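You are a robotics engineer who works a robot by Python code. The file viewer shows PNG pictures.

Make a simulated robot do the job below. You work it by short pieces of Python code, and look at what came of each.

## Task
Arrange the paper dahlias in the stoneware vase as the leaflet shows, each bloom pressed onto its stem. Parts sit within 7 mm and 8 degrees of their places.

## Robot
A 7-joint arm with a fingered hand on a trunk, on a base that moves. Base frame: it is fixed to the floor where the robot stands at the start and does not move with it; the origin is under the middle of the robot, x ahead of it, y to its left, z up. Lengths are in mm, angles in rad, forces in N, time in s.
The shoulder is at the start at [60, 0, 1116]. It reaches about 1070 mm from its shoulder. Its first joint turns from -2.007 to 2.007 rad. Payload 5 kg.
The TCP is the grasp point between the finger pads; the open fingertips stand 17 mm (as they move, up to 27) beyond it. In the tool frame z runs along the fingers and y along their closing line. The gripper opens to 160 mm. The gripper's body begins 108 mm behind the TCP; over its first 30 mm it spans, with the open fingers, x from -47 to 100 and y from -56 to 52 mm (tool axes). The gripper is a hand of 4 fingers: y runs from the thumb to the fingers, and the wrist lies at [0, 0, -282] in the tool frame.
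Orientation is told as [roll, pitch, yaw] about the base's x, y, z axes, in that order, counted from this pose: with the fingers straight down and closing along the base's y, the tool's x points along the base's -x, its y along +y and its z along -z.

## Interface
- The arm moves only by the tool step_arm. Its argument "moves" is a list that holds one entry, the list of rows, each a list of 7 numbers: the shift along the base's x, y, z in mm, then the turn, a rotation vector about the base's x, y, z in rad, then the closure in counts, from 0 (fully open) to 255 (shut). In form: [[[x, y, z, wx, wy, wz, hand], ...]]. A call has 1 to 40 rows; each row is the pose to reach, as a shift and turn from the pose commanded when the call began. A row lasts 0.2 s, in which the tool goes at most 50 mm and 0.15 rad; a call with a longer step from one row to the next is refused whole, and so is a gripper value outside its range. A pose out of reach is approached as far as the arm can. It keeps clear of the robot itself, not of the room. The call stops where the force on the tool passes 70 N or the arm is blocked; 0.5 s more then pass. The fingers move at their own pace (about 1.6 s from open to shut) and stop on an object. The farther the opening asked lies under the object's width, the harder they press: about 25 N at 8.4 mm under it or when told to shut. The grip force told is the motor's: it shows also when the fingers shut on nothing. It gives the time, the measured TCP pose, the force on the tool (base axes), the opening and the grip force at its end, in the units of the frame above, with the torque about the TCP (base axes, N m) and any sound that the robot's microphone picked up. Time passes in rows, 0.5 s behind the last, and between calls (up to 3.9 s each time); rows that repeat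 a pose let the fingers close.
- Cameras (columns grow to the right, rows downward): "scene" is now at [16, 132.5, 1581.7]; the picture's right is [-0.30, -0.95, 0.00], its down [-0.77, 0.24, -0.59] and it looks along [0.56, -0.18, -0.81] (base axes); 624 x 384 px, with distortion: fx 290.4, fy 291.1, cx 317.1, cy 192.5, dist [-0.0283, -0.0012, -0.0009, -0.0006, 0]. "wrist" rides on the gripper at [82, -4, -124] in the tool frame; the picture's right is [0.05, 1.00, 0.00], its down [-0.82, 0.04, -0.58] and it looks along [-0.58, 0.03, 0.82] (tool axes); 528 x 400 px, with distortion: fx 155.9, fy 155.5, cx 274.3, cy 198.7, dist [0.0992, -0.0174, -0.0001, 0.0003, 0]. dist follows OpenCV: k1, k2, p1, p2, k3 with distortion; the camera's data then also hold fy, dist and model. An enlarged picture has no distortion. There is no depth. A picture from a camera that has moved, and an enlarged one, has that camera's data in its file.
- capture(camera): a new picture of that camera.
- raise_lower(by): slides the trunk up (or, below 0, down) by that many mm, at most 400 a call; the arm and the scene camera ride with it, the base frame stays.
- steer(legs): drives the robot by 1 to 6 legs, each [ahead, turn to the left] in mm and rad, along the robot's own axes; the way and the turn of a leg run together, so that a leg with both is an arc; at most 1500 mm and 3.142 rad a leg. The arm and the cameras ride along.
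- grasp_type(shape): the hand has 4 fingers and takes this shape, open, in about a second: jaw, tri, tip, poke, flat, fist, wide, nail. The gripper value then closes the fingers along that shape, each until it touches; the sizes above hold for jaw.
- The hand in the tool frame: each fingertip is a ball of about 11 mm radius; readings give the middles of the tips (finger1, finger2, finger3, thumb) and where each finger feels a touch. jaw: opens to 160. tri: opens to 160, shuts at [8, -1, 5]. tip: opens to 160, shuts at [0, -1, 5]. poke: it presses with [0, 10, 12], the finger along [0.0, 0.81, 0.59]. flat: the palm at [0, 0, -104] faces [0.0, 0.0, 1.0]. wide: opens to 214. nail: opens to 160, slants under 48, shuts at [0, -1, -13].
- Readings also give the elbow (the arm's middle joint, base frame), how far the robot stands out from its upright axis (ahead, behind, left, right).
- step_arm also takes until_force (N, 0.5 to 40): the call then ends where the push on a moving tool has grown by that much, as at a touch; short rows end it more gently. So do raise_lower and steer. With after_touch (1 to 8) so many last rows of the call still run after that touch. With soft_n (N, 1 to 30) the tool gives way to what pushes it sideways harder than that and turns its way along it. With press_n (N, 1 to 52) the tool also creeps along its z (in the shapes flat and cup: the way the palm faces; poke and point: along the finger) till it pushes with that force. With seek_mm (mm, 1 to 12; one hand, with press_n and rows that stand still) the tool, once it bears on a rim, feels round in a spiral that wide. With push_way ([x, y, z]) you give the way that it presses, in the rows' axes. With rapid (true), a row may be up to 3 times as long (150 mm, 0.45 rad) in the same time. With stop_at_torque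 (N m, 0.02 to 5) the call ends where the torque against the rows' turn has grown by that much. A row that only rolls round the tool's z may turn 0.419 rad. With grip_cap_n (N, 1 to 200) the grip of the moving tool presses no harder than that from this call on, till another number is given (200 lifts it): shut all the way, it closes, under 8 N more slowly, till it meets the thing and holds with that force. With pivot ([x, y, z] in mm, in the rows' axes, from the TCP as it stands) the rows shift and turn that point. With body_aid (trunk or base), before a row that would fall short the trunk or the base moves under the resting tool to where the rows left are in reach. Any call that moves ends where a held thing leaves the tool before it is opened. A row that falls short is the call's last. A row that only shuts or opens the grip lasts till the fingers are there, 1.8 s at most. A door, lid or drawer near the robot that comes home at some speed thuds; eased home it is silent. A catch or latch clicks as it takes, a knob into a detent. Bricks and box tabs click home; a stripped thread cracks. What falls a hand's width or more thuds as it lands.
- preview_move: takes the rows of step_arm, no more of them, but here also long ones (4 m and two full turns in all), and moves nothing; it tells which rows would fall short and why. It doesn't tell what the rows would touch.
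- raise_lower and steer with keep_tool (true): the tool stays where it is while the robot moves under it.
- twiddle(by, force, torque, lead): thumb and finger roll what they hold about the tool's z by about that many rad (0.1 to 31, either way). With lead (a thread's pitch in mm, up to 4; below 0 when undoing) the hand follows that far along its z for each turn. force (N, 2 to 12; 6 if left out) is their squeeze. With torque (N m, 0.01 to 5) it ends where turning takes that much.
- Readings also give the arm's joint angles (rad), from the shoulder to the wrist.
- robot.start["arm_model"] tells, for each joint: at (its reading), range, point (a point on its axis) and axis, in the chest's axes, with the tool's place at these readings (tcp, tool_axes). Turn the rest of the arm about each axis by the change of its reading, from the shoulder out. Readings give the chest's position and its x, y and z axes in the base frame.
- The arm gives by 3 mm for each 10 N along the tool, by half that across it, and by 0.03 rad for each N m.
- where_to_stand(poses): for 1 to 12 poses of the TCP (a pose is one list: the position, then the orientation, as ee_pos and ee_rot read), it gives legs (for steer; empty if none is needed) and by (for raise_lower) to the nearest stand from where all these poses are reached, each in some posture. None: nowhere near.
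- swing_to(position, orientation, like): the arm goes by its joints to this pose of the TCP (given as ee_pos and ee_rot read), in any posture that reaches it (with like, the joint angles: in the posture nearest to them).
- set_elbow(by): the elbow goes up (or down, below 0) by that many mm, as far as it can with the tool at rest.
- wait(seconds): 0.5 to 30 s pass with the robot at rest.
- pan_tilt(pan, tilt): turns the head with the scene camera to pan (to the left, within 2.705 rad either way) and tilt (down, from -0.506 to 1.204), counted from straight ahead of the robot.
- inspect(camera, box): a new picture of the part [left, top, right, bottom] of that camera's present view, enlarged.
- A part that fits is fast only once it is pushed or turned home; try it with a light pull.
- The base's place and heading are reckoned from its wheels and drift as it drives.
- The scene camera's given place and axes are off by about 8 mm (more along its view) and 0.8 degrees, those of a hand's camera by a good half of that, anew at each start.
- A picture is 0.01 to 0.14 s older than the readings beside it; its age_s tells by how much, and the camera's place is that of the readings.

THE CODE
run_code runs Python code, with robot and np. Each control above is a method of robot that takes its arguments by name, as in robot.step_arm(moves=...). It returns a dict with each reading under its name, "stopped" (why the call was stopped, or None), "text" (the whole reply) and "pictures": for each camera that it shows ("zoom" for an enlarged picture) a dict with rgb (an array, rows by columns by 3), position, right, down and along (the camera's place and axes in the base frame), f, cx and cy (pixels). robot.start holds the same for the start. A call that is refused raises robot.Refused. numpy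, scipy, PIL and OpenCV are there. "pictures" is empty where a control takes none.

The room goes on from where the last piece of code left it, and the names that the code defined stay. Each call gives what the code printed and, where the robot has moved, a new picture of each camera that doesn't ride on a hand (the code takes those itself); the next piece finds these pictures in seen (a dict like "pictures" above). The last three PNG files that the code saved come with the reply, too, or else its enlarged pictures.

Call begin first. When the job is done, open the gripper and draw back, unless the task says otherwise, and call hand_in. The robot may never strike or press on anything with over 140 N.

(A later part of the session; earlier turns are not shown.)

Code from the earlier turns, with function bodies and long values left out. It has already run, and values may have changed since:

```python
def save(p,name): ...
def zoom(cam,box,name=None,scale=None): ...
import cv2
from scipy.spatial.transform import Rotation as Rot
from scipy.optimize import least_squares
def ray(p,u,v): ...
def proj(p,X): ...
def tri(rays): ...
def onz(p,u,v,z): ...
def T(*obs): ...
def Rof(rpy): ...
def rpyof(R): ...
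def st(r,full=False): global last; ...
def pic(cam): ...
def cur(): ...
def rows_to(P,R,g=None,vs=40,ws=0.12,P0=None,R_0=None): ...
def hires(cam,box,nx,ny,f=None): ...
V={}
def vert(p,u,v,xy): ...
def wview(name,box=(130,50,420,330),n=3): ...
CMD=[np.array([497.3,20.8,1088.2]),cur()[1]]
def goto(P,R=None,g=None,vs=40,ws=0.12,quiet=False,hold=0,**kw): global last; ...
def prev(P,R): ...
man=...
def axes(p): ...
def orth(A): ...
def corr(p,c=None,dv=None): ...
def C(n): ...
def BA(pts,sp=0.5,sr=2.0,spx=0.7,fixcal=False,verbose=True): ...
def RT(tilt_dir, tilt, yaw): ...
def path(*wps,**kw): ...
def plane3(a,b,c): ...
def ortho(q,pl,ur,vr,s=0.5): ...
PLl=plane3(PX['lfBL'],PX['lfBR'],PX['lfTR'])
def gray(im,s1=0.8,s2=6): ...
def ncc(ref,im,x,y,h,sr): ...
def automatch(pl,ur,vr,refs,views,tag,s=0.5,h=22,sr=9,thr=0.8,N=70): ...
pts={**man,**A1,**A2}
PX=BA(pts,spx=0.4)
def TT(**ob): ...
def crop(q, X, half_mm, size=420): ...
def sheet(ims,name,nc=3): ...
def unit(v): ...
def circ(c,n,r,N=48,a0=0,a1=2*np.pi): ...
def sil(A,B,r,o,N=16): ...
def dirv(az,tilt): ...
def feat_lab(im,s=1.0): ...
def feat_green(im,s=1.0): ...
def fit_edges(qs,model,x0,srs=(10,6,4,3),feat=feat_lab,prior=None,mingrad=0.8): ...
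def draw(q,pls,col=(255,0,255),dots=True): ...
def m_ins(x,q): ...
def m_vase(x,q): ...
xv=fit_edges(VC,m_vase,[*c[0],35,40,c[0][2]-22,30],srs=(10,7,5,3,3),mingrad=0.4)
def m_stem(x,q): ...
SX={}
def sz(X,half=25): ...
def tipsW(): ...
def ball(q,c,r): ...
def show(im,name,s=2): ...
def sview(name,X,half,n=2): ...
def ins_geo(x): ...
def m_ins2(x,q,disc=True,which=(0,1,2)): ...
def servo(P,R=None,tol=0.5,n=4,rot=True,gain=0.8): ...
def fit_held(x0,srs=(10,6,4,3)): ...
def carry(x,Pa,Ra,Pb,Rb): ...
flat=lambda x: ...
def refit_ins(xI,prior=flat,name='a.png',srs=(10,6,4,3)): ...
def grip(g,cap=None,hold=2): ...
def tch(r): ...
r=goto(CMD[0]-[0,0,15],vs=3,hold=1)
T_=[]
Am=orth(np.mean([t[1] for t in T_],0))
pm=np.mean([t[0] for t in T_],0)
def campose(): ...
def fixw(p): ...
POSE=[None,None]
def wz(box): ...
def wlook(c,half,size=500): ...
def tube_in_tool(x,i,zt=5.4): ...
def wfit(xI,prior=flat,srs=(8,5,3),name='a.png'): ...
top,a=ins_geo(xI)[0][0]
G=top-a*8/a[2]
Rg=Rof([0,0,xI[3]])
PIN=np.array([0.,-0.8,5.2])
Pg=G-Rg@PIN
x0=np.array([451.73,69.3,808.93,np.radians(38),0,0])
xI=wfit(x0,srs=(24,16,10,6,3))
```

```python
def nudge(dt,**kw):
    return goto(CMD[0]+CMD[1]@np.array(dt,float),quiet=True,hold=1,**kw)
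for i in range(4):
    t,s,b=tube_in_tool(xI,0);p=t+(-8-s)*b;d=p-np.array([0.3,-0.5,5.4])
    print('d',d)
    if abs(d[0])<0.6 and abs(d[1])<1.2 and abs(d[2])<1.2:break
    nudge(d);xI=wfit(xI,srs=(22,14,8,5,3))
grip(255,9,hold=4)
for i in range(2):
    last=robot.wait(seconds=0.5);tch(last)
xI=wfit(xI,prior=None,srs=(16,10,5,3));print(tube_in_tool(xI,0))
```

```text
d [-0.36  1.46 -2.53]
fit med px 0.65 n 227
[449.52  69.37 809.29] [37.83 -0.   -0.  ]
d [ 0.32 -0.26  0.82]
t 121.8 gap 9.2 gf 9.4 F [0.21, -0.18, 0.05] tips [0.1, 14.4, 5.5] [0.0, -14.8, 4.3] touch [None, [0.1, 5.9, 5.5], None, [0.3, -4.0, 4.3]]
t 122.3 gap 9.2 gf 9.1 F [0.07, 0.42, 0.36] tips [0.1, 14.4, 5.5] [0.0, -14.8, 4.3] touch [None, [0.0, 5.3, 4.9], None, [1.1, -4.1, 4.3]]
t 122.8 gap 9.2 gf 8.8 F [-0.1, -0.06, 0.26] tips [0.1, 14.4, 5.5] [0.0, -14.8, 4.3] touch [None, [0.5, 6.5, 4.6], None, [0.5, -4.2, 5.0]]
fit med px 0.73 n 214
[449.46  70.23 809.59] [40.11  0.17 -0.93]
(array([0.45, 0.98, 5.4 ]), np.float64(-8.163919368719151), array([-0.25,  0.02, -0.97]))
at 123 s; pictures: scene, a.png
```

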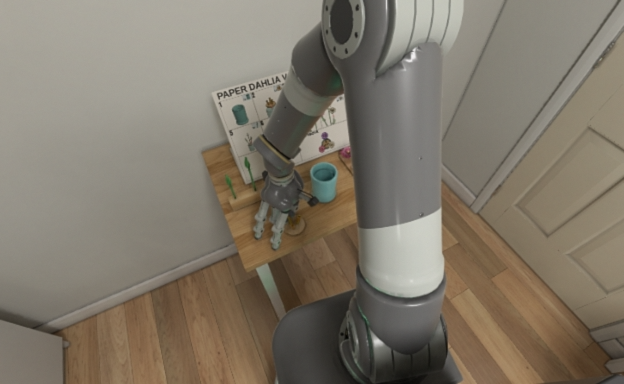

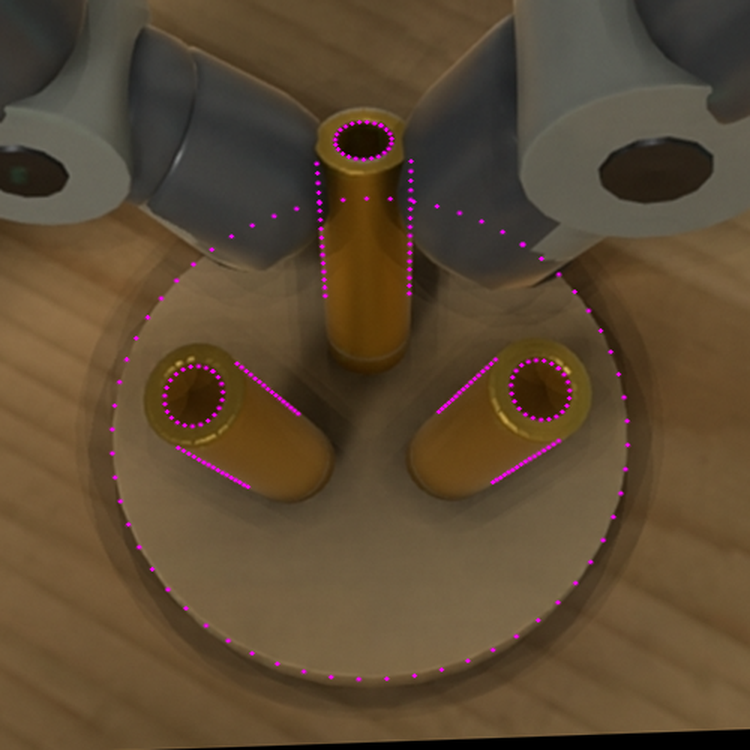

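```python
Pa,Ra=POSE
r=goto(CMD[0]+[0,0,12],vs=4,quiet=True,hold=1);tch(r)
xH=carry(xI,Pa,Ra,*cur());xH=wfit(xH,prior=None,srs=(24,16,10,5,3),name=None);print(tube_in_tool(xH,0));Pa,Ra=POSE
def place_pose(xH,Pa,Ra,c,yaw):
    Q=ins_geo(xH)[1];Qd=Rot.from_rotvec([0,0,yaw]).as_matrix();D=Qd@Q.T
    return np.array(c)+D@(Pa-xH[:3]),D@Ra
YAWI=np.radians(9.5)
Pt,Rt=place_pose(xH,Pa,Ra,[xv[0],xv[1],924],YAWI);print(Pt,rpyof(Rt))
tl=np.degrees(np.hypot(*xH[4:]))
if tl<10 and r['finger_gap']>5:
    r=goto([CMD[0][0],CMD[0][1],Pt[2]+6],vs=18,quiet=True);tch(r)
    if not r['stopped']:
        r=goto(Pt,Rt,vs=18,hold=1);tch(r)
        xH=carry(xH,Pa,Ra,*cur())
        q=wlook(xH[:3]-[0,0,5],60,700)
        xH=fit_edges([q],m_ins2,xH,srs=(22,14,8,5,3));print(xH[:3],np.degrees(xH[3:]));Pa,Ra=POSE
        show(draw(q,m_ins2(xH,q)+m_vase(xv,q)[:1]+[circ(xv[:3]-[0,0,1],[0,0,1],40.5,64)]),'a.png',1.3)
        qs=sz(xH[:3],28);show(draw(qs,m_ins2(xH,qs)+m_vase(xv,qs)[:1]),'b.png',1.5)
```

```text
t 123.7 gap 9.2 gf 9.1 F [0.1, 0.4, -0.4] tips [0.1, 14.4, 5.5] [0.0, -14.8, 4.3] touch [None, [-0.3, 6.5, 4.9], None, [0.2, -4.4, 4.7]]
fit med px 0.70 n 211
[451.61  70.93 820.5 ] [41.4   2.29 -4.35]
(array([0.28, 0.95, 5.4 ]), np.float64(-8.146901897255027), array([-0.18,  0.04, -0.98]))
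[559.2  -51.94 954.09] [0.02 0.08 0.11]
t 125.4 gap 9.2 gf 9.5 F [0.6, 0.2, -1.0] tips [0.1, 14.4, 5.5] [0.0, -14.8, 4.3] touch [None, [0.3, 6.1, 4.4], None, [0.4, -3.7, 3.7]]
pos [557.8, -51.6, 953.4] rot [0.024, 0.077, 0.114] F [0.1, 0.5, -0.9] T [-0.01, 0.0, -0.03] gap 9.1 gf 8.7 stop None
   err [-1.4   0.34 -0.69] mrad [ 3.67 -5.56  5.16] q [0.36, 0.436, 0.307, 1.836, -0.452, 1.138, -1.983]
t 128.0 gap 9.1 gf 8.7 F [0.1, 0.5, -0.9] tips [0.1, 14.4, 5.5] [0.0, -14.8, 4.3] touch [None, [1.1, 6.7, 4.2], None, [-1.4, -3.9, 4.7]]
fit med px 0.72 n 213
[540.62 -54.52 921.85] [10.3   0.25 -1.52]
at 128 s; pictures: scene, a.png, b.png
```

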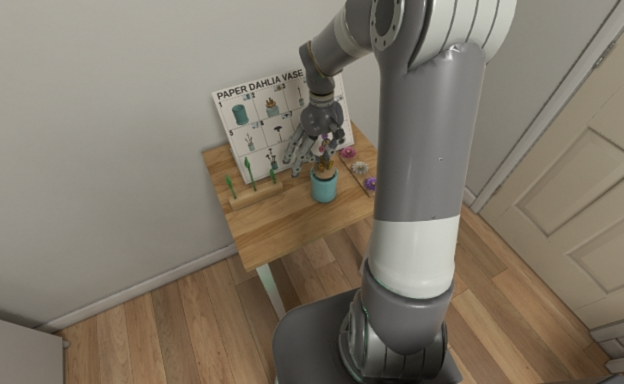

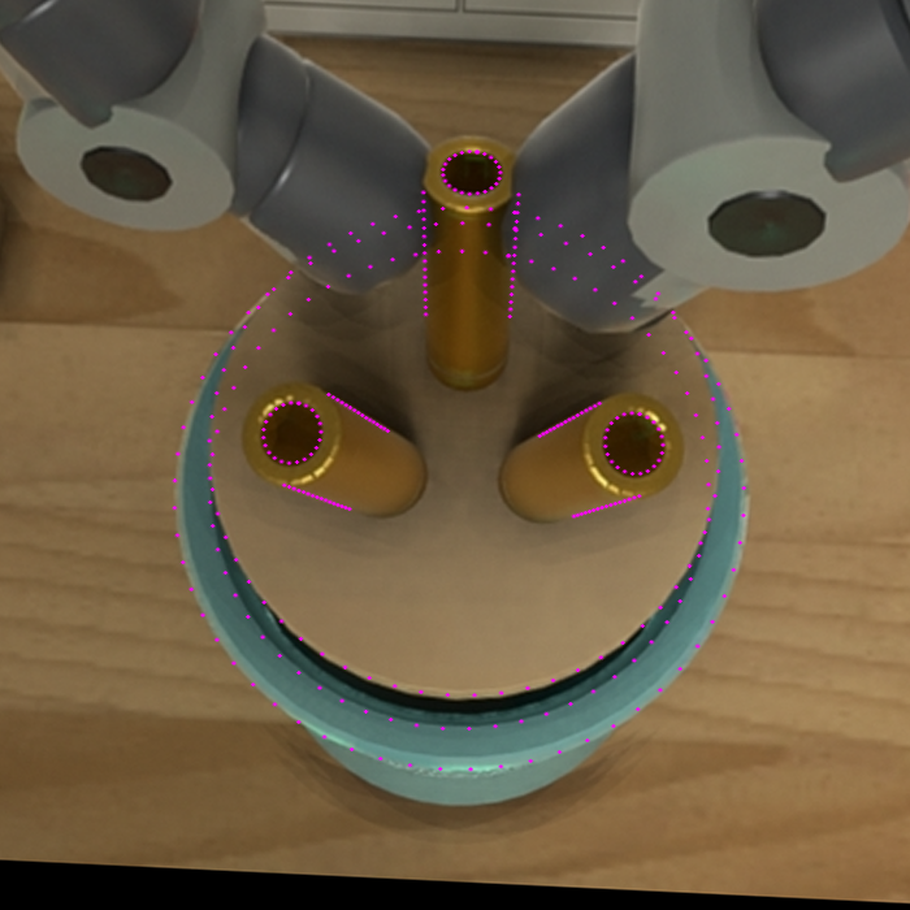

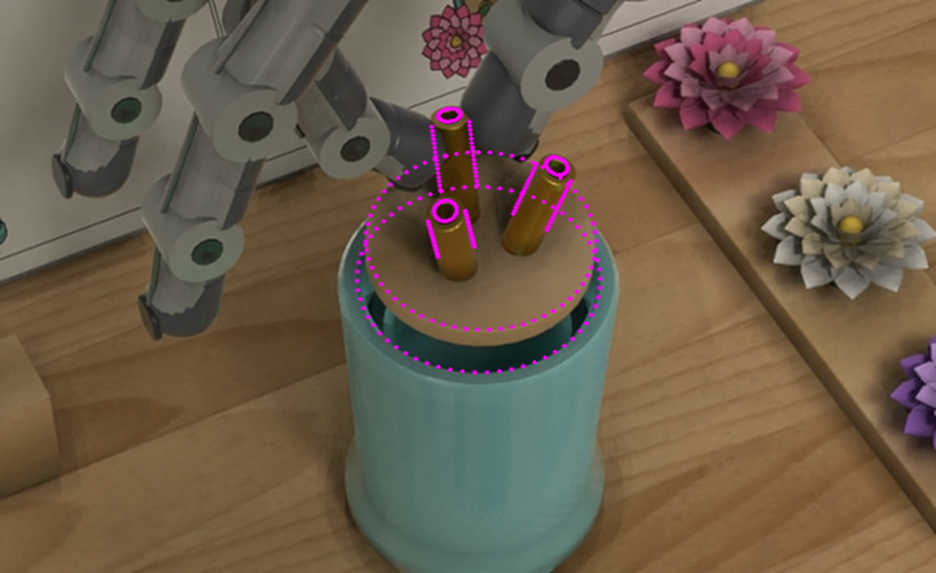

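```python
P0=CMD[0].copy()
r=goto(P0+[0,0.3,-36],vs=3,until_force=2.5);tch(r)
xH=carry(xH,Pa,Ra,*cur())
q=wlook(xH[:3]+[0,0,10],56,700)
xH=fit_edges([q],lambda x,q:m_ins2(x,q,disc=False),xH,srs=(22,14,8,5,3));print(xH[:3],np.degrees(xH[3:]));Pa,Ra=POSE
show(draw(q,m_ins2(xH,q)+m_vase(xv,q)[:1]),'a.png',1.3)
qs=sz(xH[:3],22);show(draw(qs,m_ins2(xH,qs)+m_vase(xv,qs)[:1]),'b.png',1.5)
```

```text
** CMD reset; stopped in row 13: the force on the tool changed by as much as was asked; the commanded pose now lies on the row's line, as far along as the tool got
pos [559.9, -51.5, 921.6] rot [0.024, 0.077, 0.116] F [-0.2, -0.3, 2.3] T [0.0, -0.02, -0.01] gap 9.1 gf 9.0 stop stopped in row 13: the force on the tool changed by as much as was asked; the commanded pose now lies on the row's line, as far along as the tool got
   err [0.7  0.14 3.51] mrad [ 3.68 -5.56  7.16] q [0.349, 0.487, 0.298, 1.855, -0.449, 1.058, -1.939]
t 131.2 gap 9.1 gf 9.0 F [-0.2, -0.3, 2.3] tips [0.1, 14.4, 5.5] [0.0, -14.8, 4.3] touch [None, [0.8, 7.0, 5.0], None, [-0.1, -3.8, 4.0]]
fit med px 0.95 n 160
[540.3  -54.31 892.02] [10.65 -0.03  0.98]
at 131 s; pictures: scene, a.png, b.png
```

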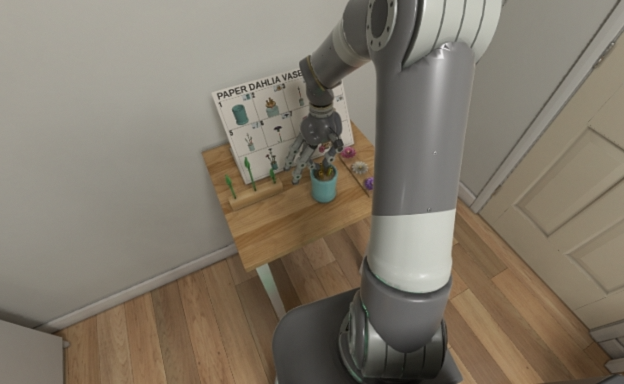

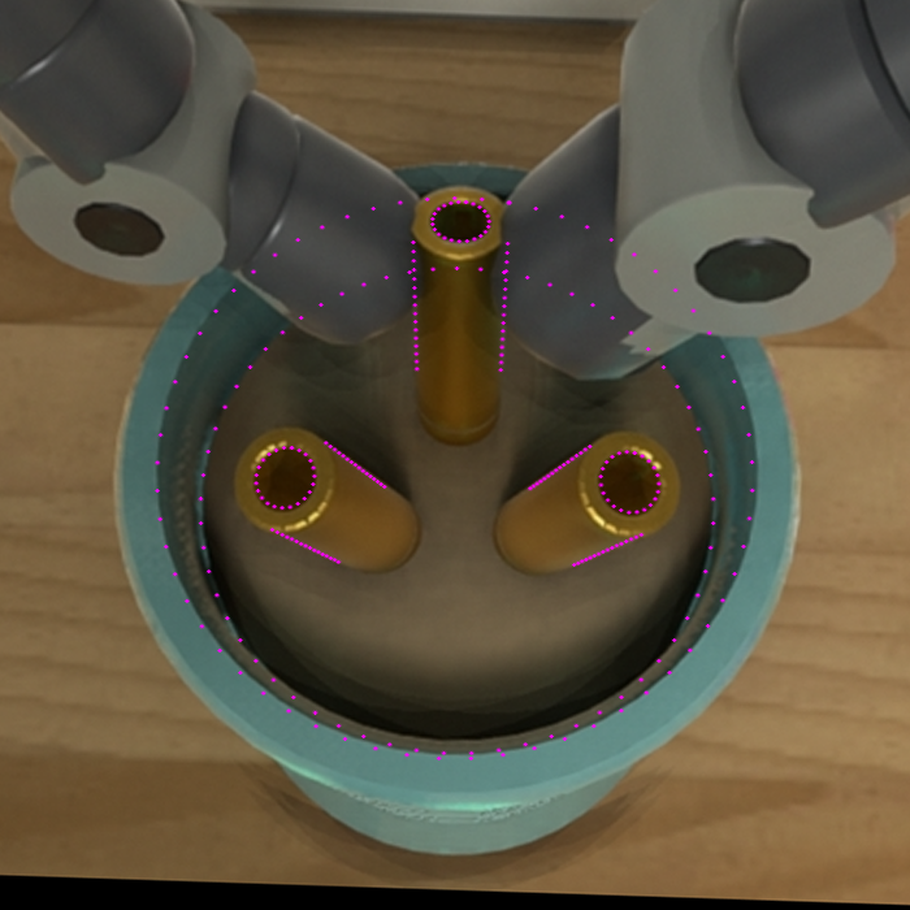

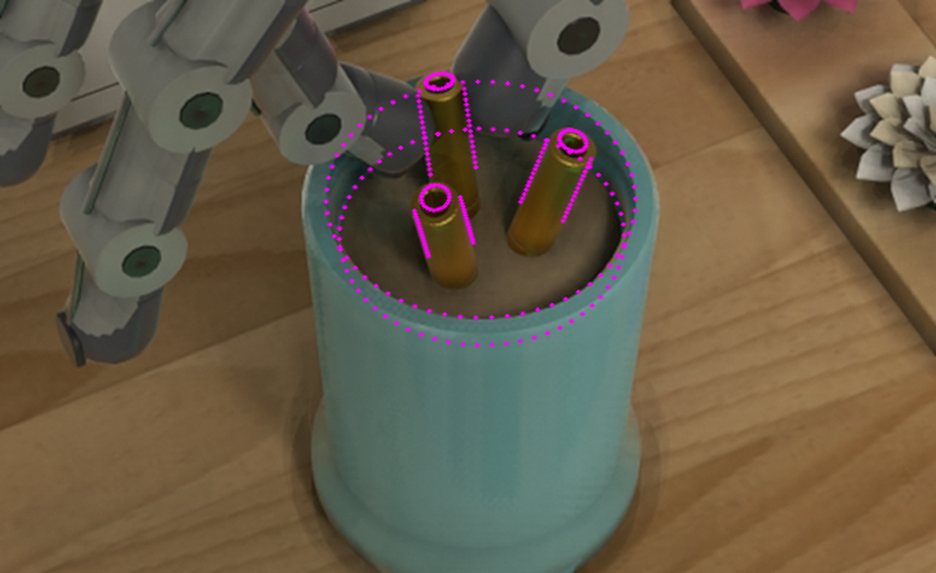

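```python
grip(228)
goto(CMD[0]+[0,0,12],vs=4,quiet=True)
goto(CMD[0]+[0,0,28],vs=10,g=170,hold=2)
c=np.array([540.3,-54.2,908]);obs=[wlook(c,50,600)]
goto([545,-50,990],Rof([0,0,-1.0]),hold=2,quiet=True);obs.append(wlook(c,50,600))
goto([540,-62,990],Rof([0,0,-2.1]),hold=2,quiet=True);obs.append(wlook(c,50,600))
obs.append(crop(sz(c,20),c,50,600))
x0=np.array([540.3,-54.2,891,np.radians(10.5),0,0])
mI=lambda x,q:m_ins2(x,q,disc=False)
for q in obs:
    x=fit_edges([q],mI,x0,srs=(22,14,8,5,3),prior=flat)
    y=fit_edges([q],lambda y,q:[circ(y,[0,0,1],35.29,64),m_vase([*y,35.29,40.5,880,28],q)[1]] if 0 else [circ(y,[0,0,1],35.29,64)],xv[:3],srs=(16,10,6,3))
    print(x[:3],np.degrees(x[3:]),'vase',y)
xV=fit_edges(obs,mI,x0,srs=(22,14,8,6));print(xV[:3],np.degrees(xV[3:]))
sheet([draw(q,m_ins2(xV,q)) for q in obs],'a.png',2)
```

```text
t 132.6 gap 18.6 gf 0.1 F [-0.41, 0.38, 0.7] tips [0.2, 18.0, 5.7] [-0.2, -20.1, 3.1] touch [None, None, None, [-8.1, -24.6, 16.1]]
pos [559.9, -51.9, 961.1] rot [0.024, 0.077, 0.116] F [-0.1, 0.5, -0.1] T [0.02, 0.02, 0.03] gap 52.4 gf 0.0 stop None
   err [ 0.  -0.4 -0.5] mrad [0. 0. 0.] q [0.358, 0.429, 0.309, 1.827, -0.456, 1.157, -1.988]
fit med px 0.66 n 168
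fit med px 0.22 n 64
[541.34 -54.22 890.52] [10.73 -0.    0.  ] vase [541.17 -54.13 905.65]
fit med px 0.52 n 170
fit med px 0.81 n 54
[540.69 -53.71 891.78] [10.5  0.   0. ] vase [542.15 -55.44 902.54]
fit med px 0.50 n 165
fit med px 0.24 n 64
[540.91 -53.55 891.11] [10.67 -0.    0.  ] vase [541.12 -53.47 905.1 ]
fit med px 0.48 n 153
fit med px 0.23 n 57
[539.15 -53.45 892.15] [10.76  0.   -0.  ] vase [539.29 -53.42 906.64]
fit med px 1.01 n 647
[540.96 -53.89 890.28] [10.28  0.32 -0.02]
at 140 s; pictures: scene, a.png
```

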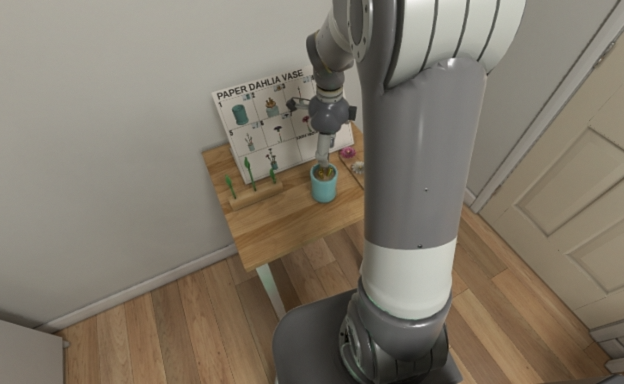

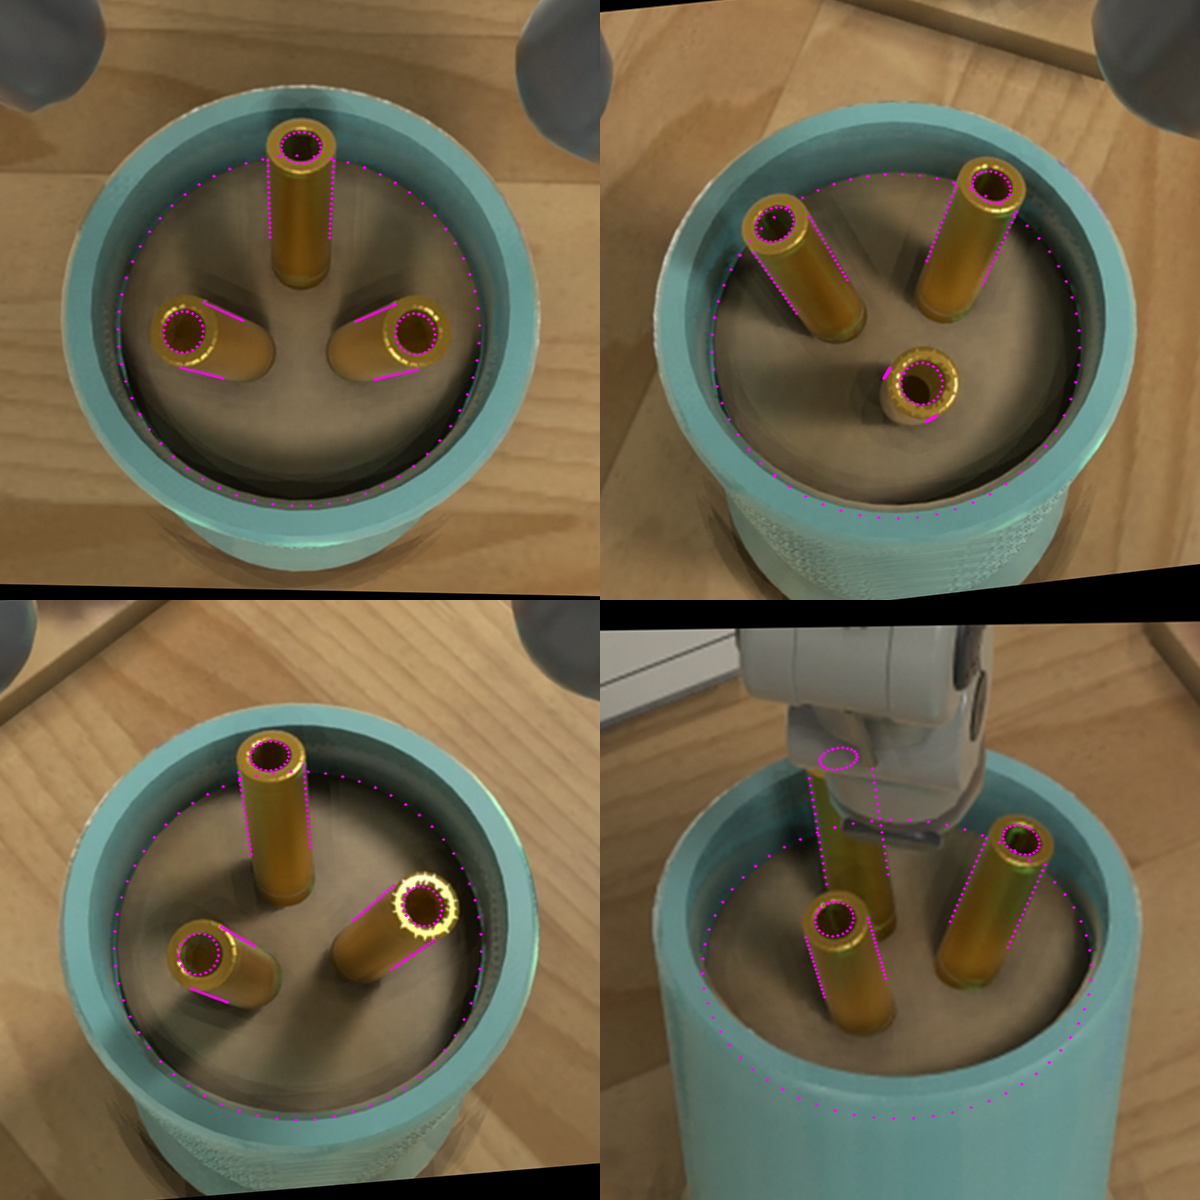

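```python
xV=np.array([540.85,-53.9,890.7,np.radians(10.6),0,0])
def axisR(a,ydir_az):
    z=-unit(a);y=np.array([np.cos(ydir_az),np.sin(ydir_az),0]);y=unit(y-z*(y@z));return np.stack([np.cross(y,z),y,z],1)
TOP={'S':np.array([597.3,91.5,910.]),'M':np.array([575.9,219.8,949.6]),'L':np.array([586.7,155.8,989.5])}
HOLE={'S':np.array([597.2,91.7,842.]),'M':np.array([575.7,219.9,842.]),'L':np.array([586.4,155.8,842.])}
Rp=Rof([0,0,np.radians(9.5)])
goto([540,-20,1040],Rof([0,0,-1.0]),quiet=True)
goto([560,110,1045],Rp,g=200,quiet=True)
goto(TOP['L']+[0,0,30]-Rp@PIN,Rp,hold=2,vs=20)
V['w13']=hires('wrist',[190,110,360,250],2,2);q=fixw(V['w13'])
show(draw(q,sum([m_stem(SX[k],q) for k in 'SML'],[])+[circ(HOLE[k],[0,0,1],4,16) for k in 'SML']+[circ(TOP[k],[0,0,1],2.6,16) for k in 'SML']),'a.png',1)
```

```text
pos [585.3, 156.5, 1025.3] rot [-0.002, 0.005, 0.155] F [0.4, 0.0, 0.3] T [-0.04, 0.02, 0.01] gap 34.0 gf 0.0 stop None
   err [-1.27 -0.09  0.6 ] mrad [ -2.77   4.62 -10.8 ] q [-0.016, 0.41, 0.349, 1.672, -0.511, 1.285, -1.676]
at 146 s; pictures: scene, a.png
```

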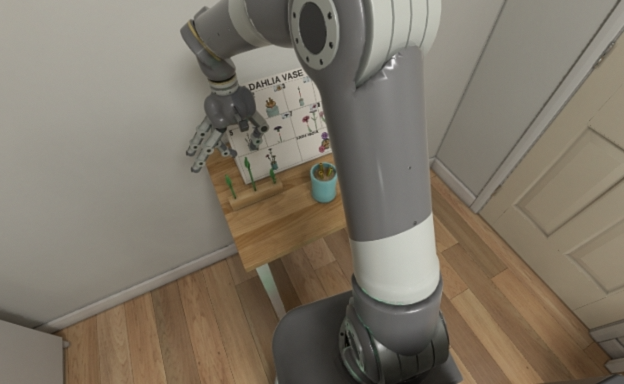

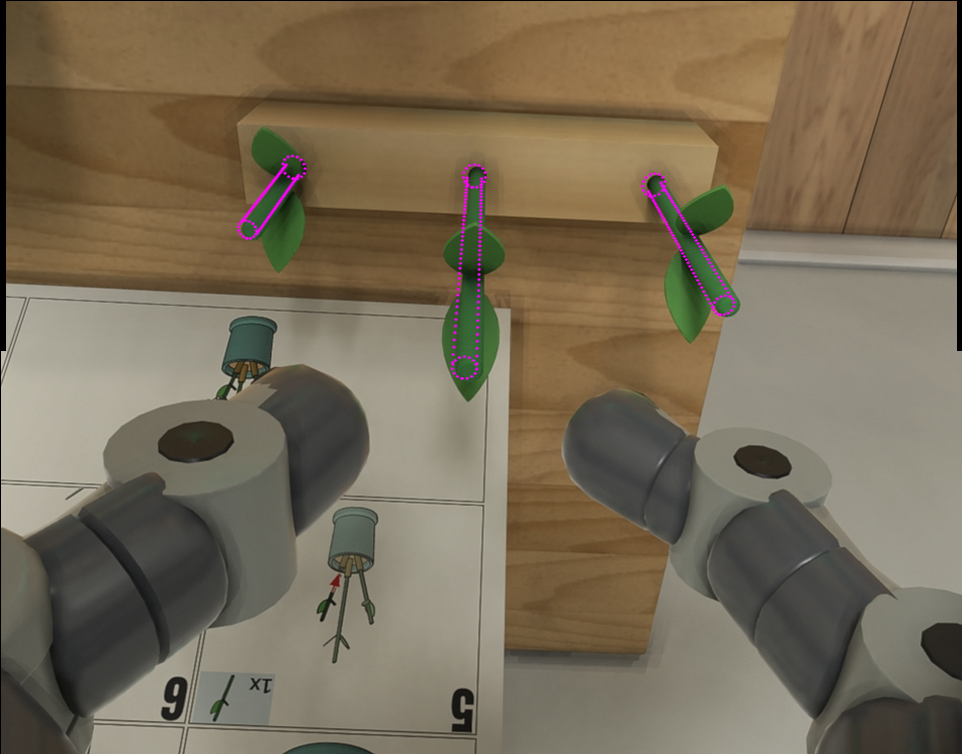

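```python
def onx(q,u,v,x):
    o,d=ray(q,u,v);o=q['R'].T@(o-q['P']);d=q['R'].T@d;return o+d*(x-o[0])/d[0]
print('f DIP',onx(q,762,461,11),'PIP',onx(q,948,652,12),'th IP',onx(q,196,442,13))
q11=fixw(V['w11']) 
A=orth(axes(V['w11']));R=A@Am.T;q11=corr(V['w11']);q11['R']=R;q11['P']=V['w11']['position']-R@pm
print('gap25: f DIP',onx(q11,1006,623,11),'PIP',onx(q11,1205,804,12),'th IP',onx(q11,511,606,13),'MCP',onx(q11,222,748,17), 'edge',onx(q11,80,800,17),onx(q11,1308,840,12),onx(q11,1072,640,11),onx(q11,423,620,13))
a=wlook(TOP['M']-[0,0,20],30,600);b=wlook(HOLE['L']+[0,0,5],15,600)
def m_rod(x,q): return sil([x[0],x[1],928],[x[0],x[1],947],x[2],q['position'],30)
x=fit_edges([a],m_rod,[575.9,219.8,2.8],srs=(16,8,4),feat=feat_lab,prior=lambda x:[(x[0]-575.9)*3,(x[1]-219.8)*3]);print(x)
sheet([draw(a,m_rod(x,a)),draw(b,[circ(HOLE['L'],[0,0,1],3,24)])],'a.png',2)
```

```text
f DIP [ 11.    45.58 -14.69] PIP [ 12.    55.97 -54.  ] th IP [ 13.   -39.71 -20.21]
gap25: f DIP [ 11.    41.37 -14.54] PIP [ 12.    55.5  -53.17] th IP [ 13.   -35.97 -19.73] MCP [ 17.   -57.31 -56.26] edge [ 17.   -66.85 -64.44] [ 12.    65.25 -58.09] [ 11.    50.83 -18.42] [ 13.   -47.47 -24.52]
code19:10: RuntimeWarning: invalid value encountered in sqrt
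  return [A+(B-A)*t+r*(c*w+sg*np.sqrt(1-c*c)*s) for sg in(1,-1)]
fit med px 0.24 n 32
[575.9  219.8    2.09]
at 146 s; pictures: a.png
```

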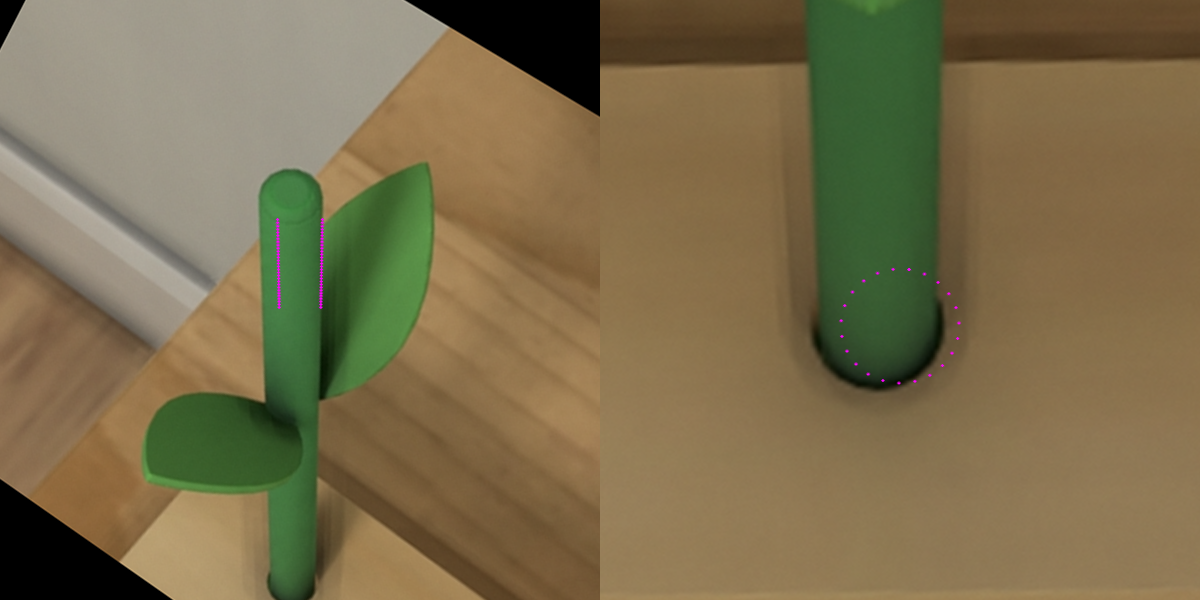

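```python
def touchx(n=4):
    global last
    xs=[]
    for i in range(n):
        last=robot.wait(seconds=0.5);t=last.get('touch')
        if t and t[1] and t[3]: xs.append([t[1],t[3]])
    tch(last);m=np.mean(xs,0) if xs else None;print('mean touch',None if m is None else m.round(1).tolist());return m
G=TOP['L']-[0,0,66];G[:2]=(TOP['L'][:2]+HOLE['L'][:2])/2
PIN=np.array([0,0,5.2])
goto(CMD[0],g=216,quiet=True)
goto(G-Rp@PIN+[0,0,6],Rp,vs=10,until_force=3,quiet=True)
goto(G-Rp@PIN,Rp,vs=3,hold=2)
q=wz((225,135,325,250))
for k in 'L':
    print('stem in tool',q['R'].T@(G-q['P']))
show(draw(q,m_stem([*SX['L'][:4],3,989.5],q)+[circ(HOLE['L'],[0,0,1],3.35,24),circ(TOP['L'],[0,0,1],2.3,24)]),'a.png',2)
qs=sz(G,25);show(qs,'b.png',1.5)
```

```text
pos [585.9, 153.5, 928.1] rot [-0.002, 0.005, 0.155] F [-0.4, -0.4, 0.0] T [0.0, 0.0, -0.01] gap 22.7 gf 0.1 stop None
   err [-0.65 -2.3  -0.6 ] mrad [ -2.77   4.62 -10.8 ] q [-0.03, 0.532, 0.328, 1.763, -0.489, 1.035, -1.553]
stem in tool [-0.96  1.27  4.24]
at 152 s; pictures: scene, a.png, b.png
```

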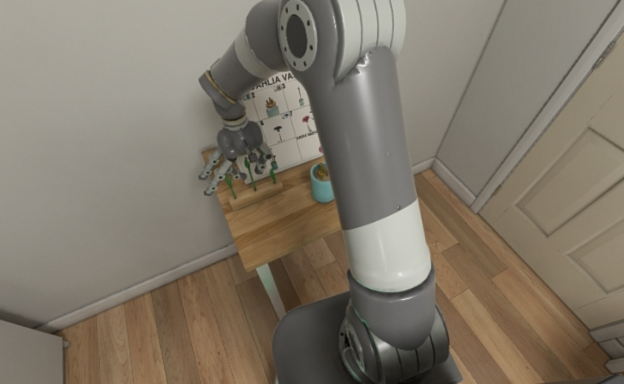

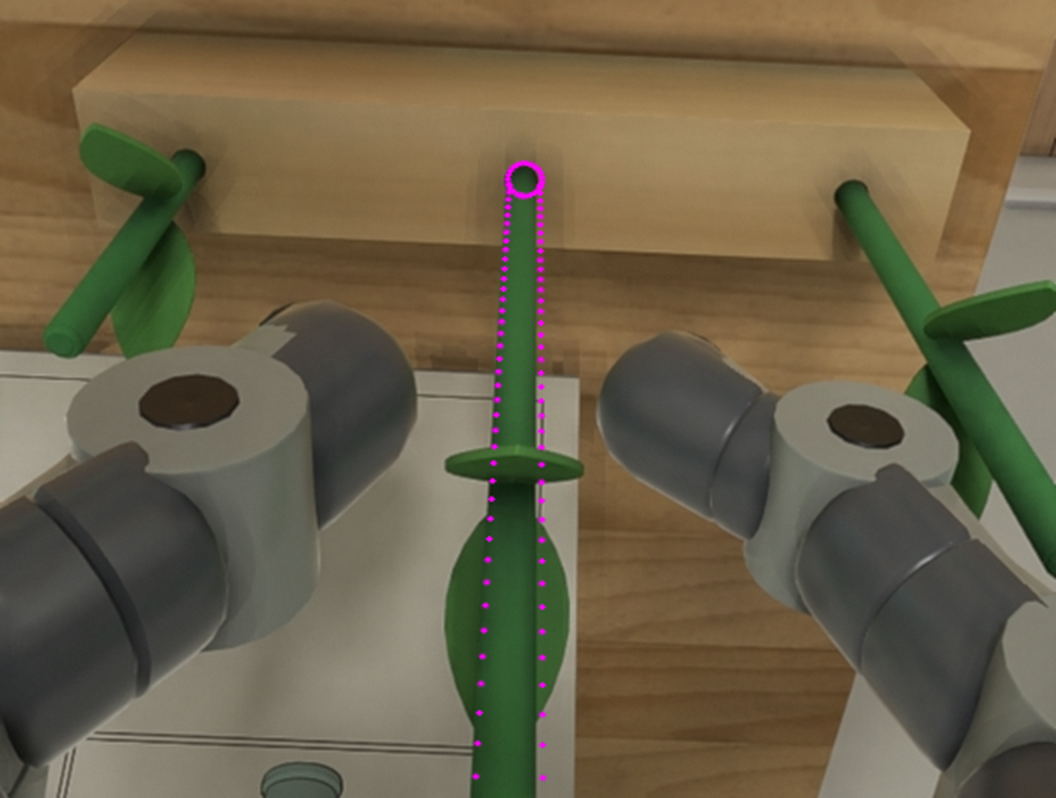

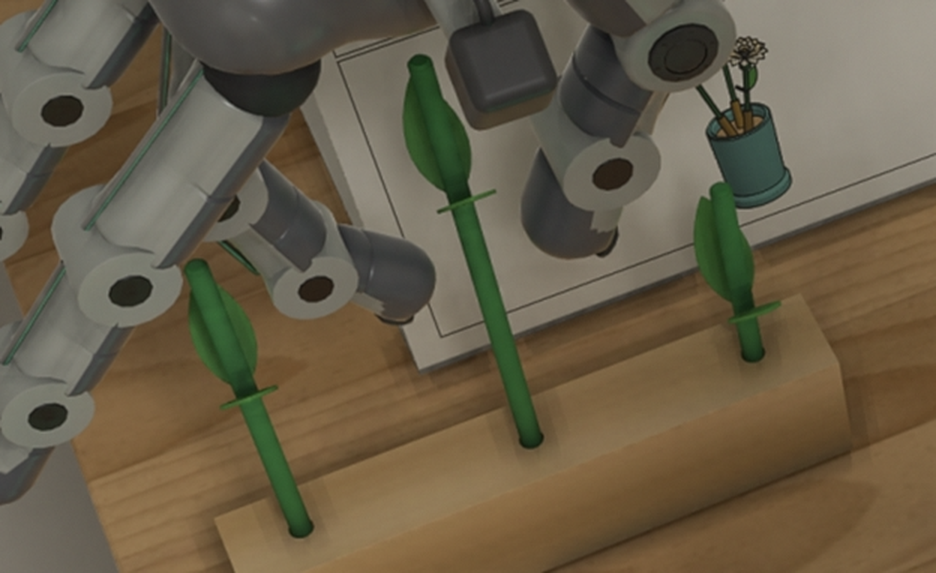

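```python
Lp=np.array([PX[k] for k in pts if k[0]=='L' and k not in man]);cL=Lp.mean(0)
for i in range(3):
    n=np.linalg.svd(Lp-cL)[2][2];d=(Lp-cL)@n;Lp=Lp[np.abs(d)<max(0.25,2.5*np.median(np.abs(d)))];cL=Lp.mean(0)
print('leaflet plane',len(Lp),np.std((Lp-cL)@n))
o=PLl[0]-n*((PLl[0]-cL)@n);u=unit(PLl[1]-n*(PLl[1]@n));v=np.cross(n,u);v*=np.sign(v[2]);PLl=(o,u,v)
REFL=gray(ortho(C('w10'),PLl,(0,420),(0,300),0.5))
FEL=cv2.goodFeaturesToTrack(REFL,260,0.004,20,blockSize=11)[:,0].astype(int)
def moved(q,d):
    Q=Rot.from_rotvec(d[3:]*1e-3).as_matrix();o=q.get('P',q['position']);r=dict(q)
    r.update(position=o+Q@(q['position']-o)+d[:3],right=Q@q['right'],down=Q@q['down'],along=Q@q['along'])
    if 'P' in q:r.update(P=o+d[:3],R=Q@q['R'])
    return r
def localize(q,sp=1.5,sr=3.):
    O=gray(ortho(q,PLl,(0,420),(0,300),0.5));X=[];UV=[]
    for x,y in FEL:
        m=ncc(REFL,O,x,y,18,14)
        if m and m[2]>0.82:
            X.append(PLl[0]+PLl[1]*x*.5+PLl[2]*y*.5);UV.append(proj(q,PLl[0]+PLl[1]*m[0]*.5+PLl[2]*m[1]*.5)[0])
    if len(X)<6: print('localize: too few',len(X));return q
    X=np.array(X);UV=np.array(UV);sg=0.3*q['f']/600
    so=least_squares(lambda d:np.concatenate([((proj(moved(q,d),X)-UV)/sg).ravel(),d[:3]/sp,d[3:]/sr]),np.zeros(6),loss='soft_l1')
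    sd=np.sqrt(np.diag(np.linalg.inv(so.jac.T@so.jac)))
    print('localize n',len(X),'d',so.x,'sd',sd[:3],'res',np.median(np.abs(so.fun)).round(2));r=moved(q,so.x);r['d']=so.x;return r
def wfull(box=(110,120,440,340),nx=3,ny=2):
    q=fixw(hires('wrist',list(box),nx,ny));return q
qf=localize(wfull())
print('stem in tool',qf['R'].T@(G-qf['P']))
show(draw(qf,sum([m_stem([*SX[k][:4],3,SX[k][5]],qf) for k in 'SML'],[])+[circ(HOLE[k],[0,0,1],3.35,16) for k in 'SML']+[circ(TOP[k],[0,0,1],2.3,16) for k in 'SML']),'a.png',1)
```

```text
leaflet plane 70 0.08627458568605963
localize n 19 d [-0.16  0.68 -0.7   0.05 -2.05 -0.63] sd [0.29 0.18 0.29] res 0.23
stem in tool [-1.    0.58  3.54]
at 152 s; pictures: a.png
```

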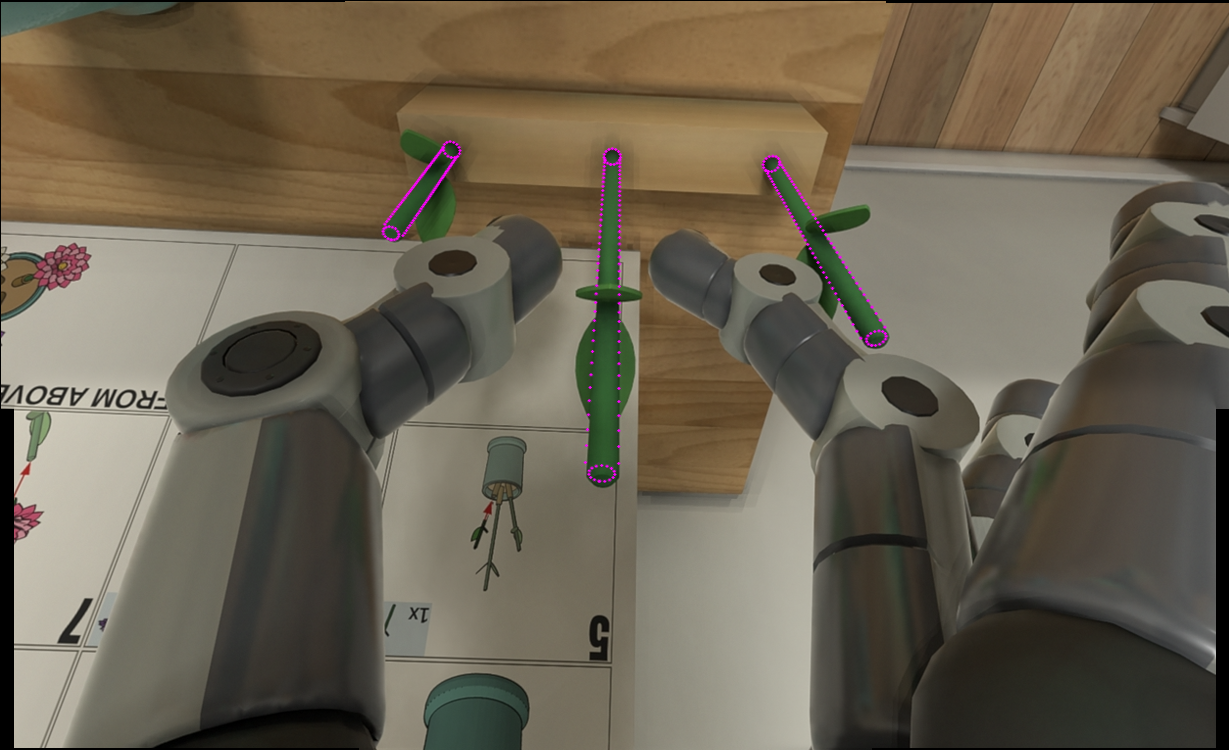

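```python
def centre_on(G,q,tol=0.4,n=5):
    for i in range(n):
        t=q['R'].T@(G-q['P']);print('in tool',t)
        if abs(t[0])<tol and abs(t[1])<1.2:break
        nudge([t[0],t[1] if abs(t[1])>0.8 else 0,0]);q=localize(wfull())
    return q
qf=centre_on(G,qf)
grip(255,7,hold=5);touchx()
```

```text
in tool [-1.    0.58  3.54]
localize n 17 d [ 0.42 -0.1  -1.02  0.63 -2.23  0.14] sd [0.29 0.18 0.29] res 0.17
in tool [0.14 0.04 3.68]
t 154.9 gap 2.6 gf 6.6 F [-0.17, 0.07, 0.14] tips [-0.2, 11.6, 6.2] [-0.5, -12.7, 4.0] touch [None, [1.0, 3.9, 5.5], None, [0.7, -2.0, 4.3]]
t 156.9 gap 2.6 gf 7.2 F [-0.04, 0.19, 0.0] tips [-0.2, 11.6, 6.2] [-0.5, -12.7, 4.0] touch [None, [1.4, 3.2, 5.9], None, [-0.6, -1.5, 3.1]]
mean touch [[1.1, 3.6, 5.7], [0.2, -1.9, 3.8]]
at 157 s; pictures: scene, 391_zoom.png, 392_zoom.png, 393_zoom.png
```

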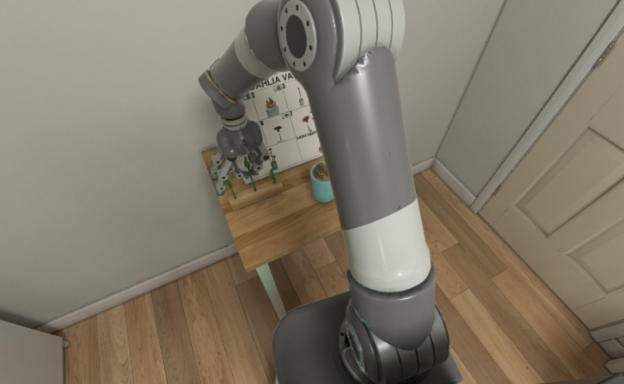

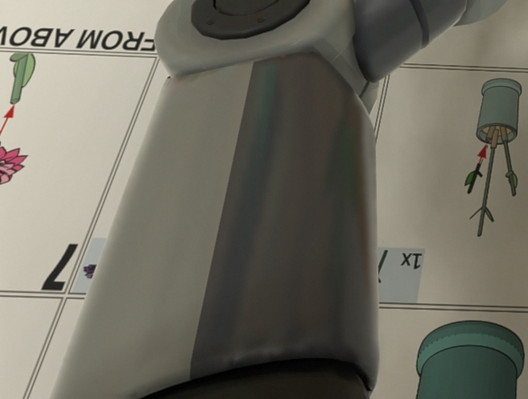

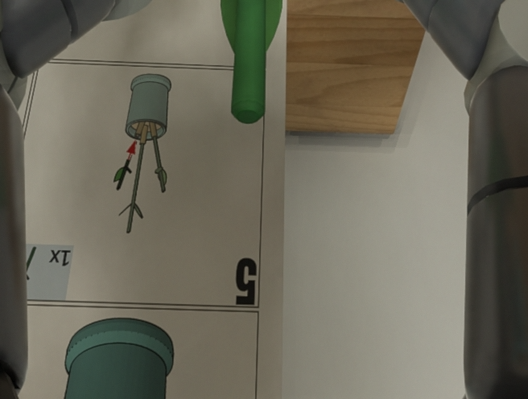

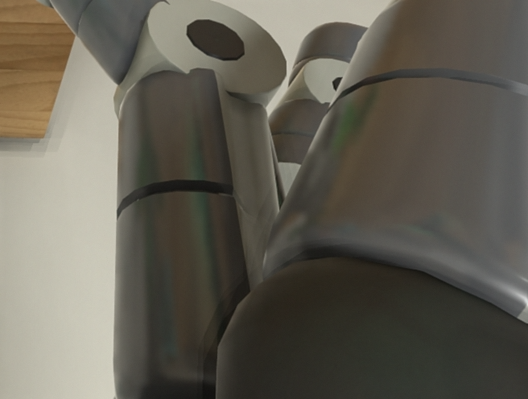

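```python
r=goto(CMD[0]+[0,0,18],vs=4,hold=1);tch(r)
a=wz((235,135,315,270));touchx(6);b=wz((235,135,315,270))
sheet([a,b],'a.png',2)
print(last['fingertips'])
```

```text
pos [586.5, 156.7, 947.3] rot [0.0, 0.005, 0.155] F [0.0, 0.2, -0.3] T [0.04, 0.02, 0.0] gap 2.6 gf 6.8 stop None
   err [-1.04  0.73  0.6 ] mrad [ -0.8    4.94 -10.81] q [-0.026, 0.51, 0.335, 1.745, -0.492, 1.084, -1.576]
t 158.4 gap 2.6 gf 6.8 F [0.0, 0.2, -0.3] tips [-0.2, 11.6, 6.2] [-0.5, -12.7, 4.0] touch [None, [1.3, 3.7, 6.2], None, [-0.1, -2.0, 3.5]]
t 161.5 gap 2.6 gf 6.9 F [0.15, 0.08, 0.02] tips [-0.2, 11.6, 6.2] [-0.5, -12.7, 4.0] touch [None, [1.9, 3.3, 6.1], None, [0.1, -2.4, 3.8]]
mean touch [[1.1, 3.8, 6.1], [-0.1, -1.9, 3.9]]
[[30.2, 94.5, 4.2], [-0.2, 11.6, 6.2], [-30.2, 96.0, 5.3], [-0.5, -12.7, 4.0]]
at 161 s; pictures: scene, a.png
```

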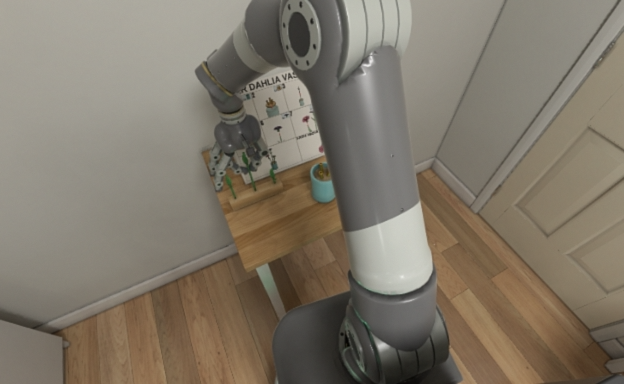

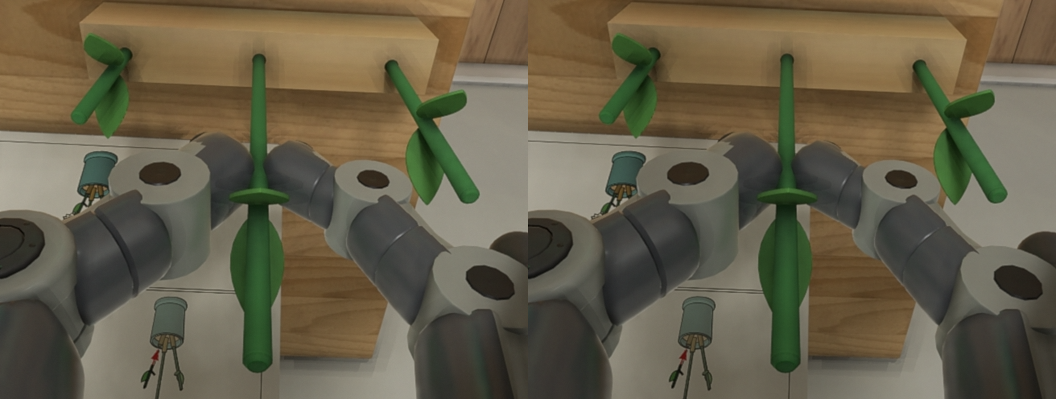

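```python
r=goto(CMD[0]+[0,0,38],vs=6,hold=1);tch(r)
P,R=cur();tip=P+R@[0,0,118]
a=wlook(tip,22,600);b=crop(sz(tip,14),tip,22,600)
sheet([a,b],'a.png',2)
```

```text
pos [588.2, 156.8, 983.4] rot [-0.002, 0.003, 0.155] F [-0.1, -0.1, -0.5] T [0.0, 0.01, -0.01] gap 2.6 gf 6.9 stop None
   err [ 0.66  0.83 -1.3 ] mrad [ -2.45   2.64 -10.8 ] q [-0.019, 0.461, 0.344, 1.71, -0.499, 1.178, -1.623]
t 163.1 gap 2.6 gf 6.9 F [-0.1, -0.1, -0.5] tips [-0.2, 11.6, 6.2] [-0.5, -12.7, 4.0] touch [None, [1.3, 3.9, 5.6], None, [0.6, -2.3, 4.4]]
at 163 s; pictures: scene, a.png
```

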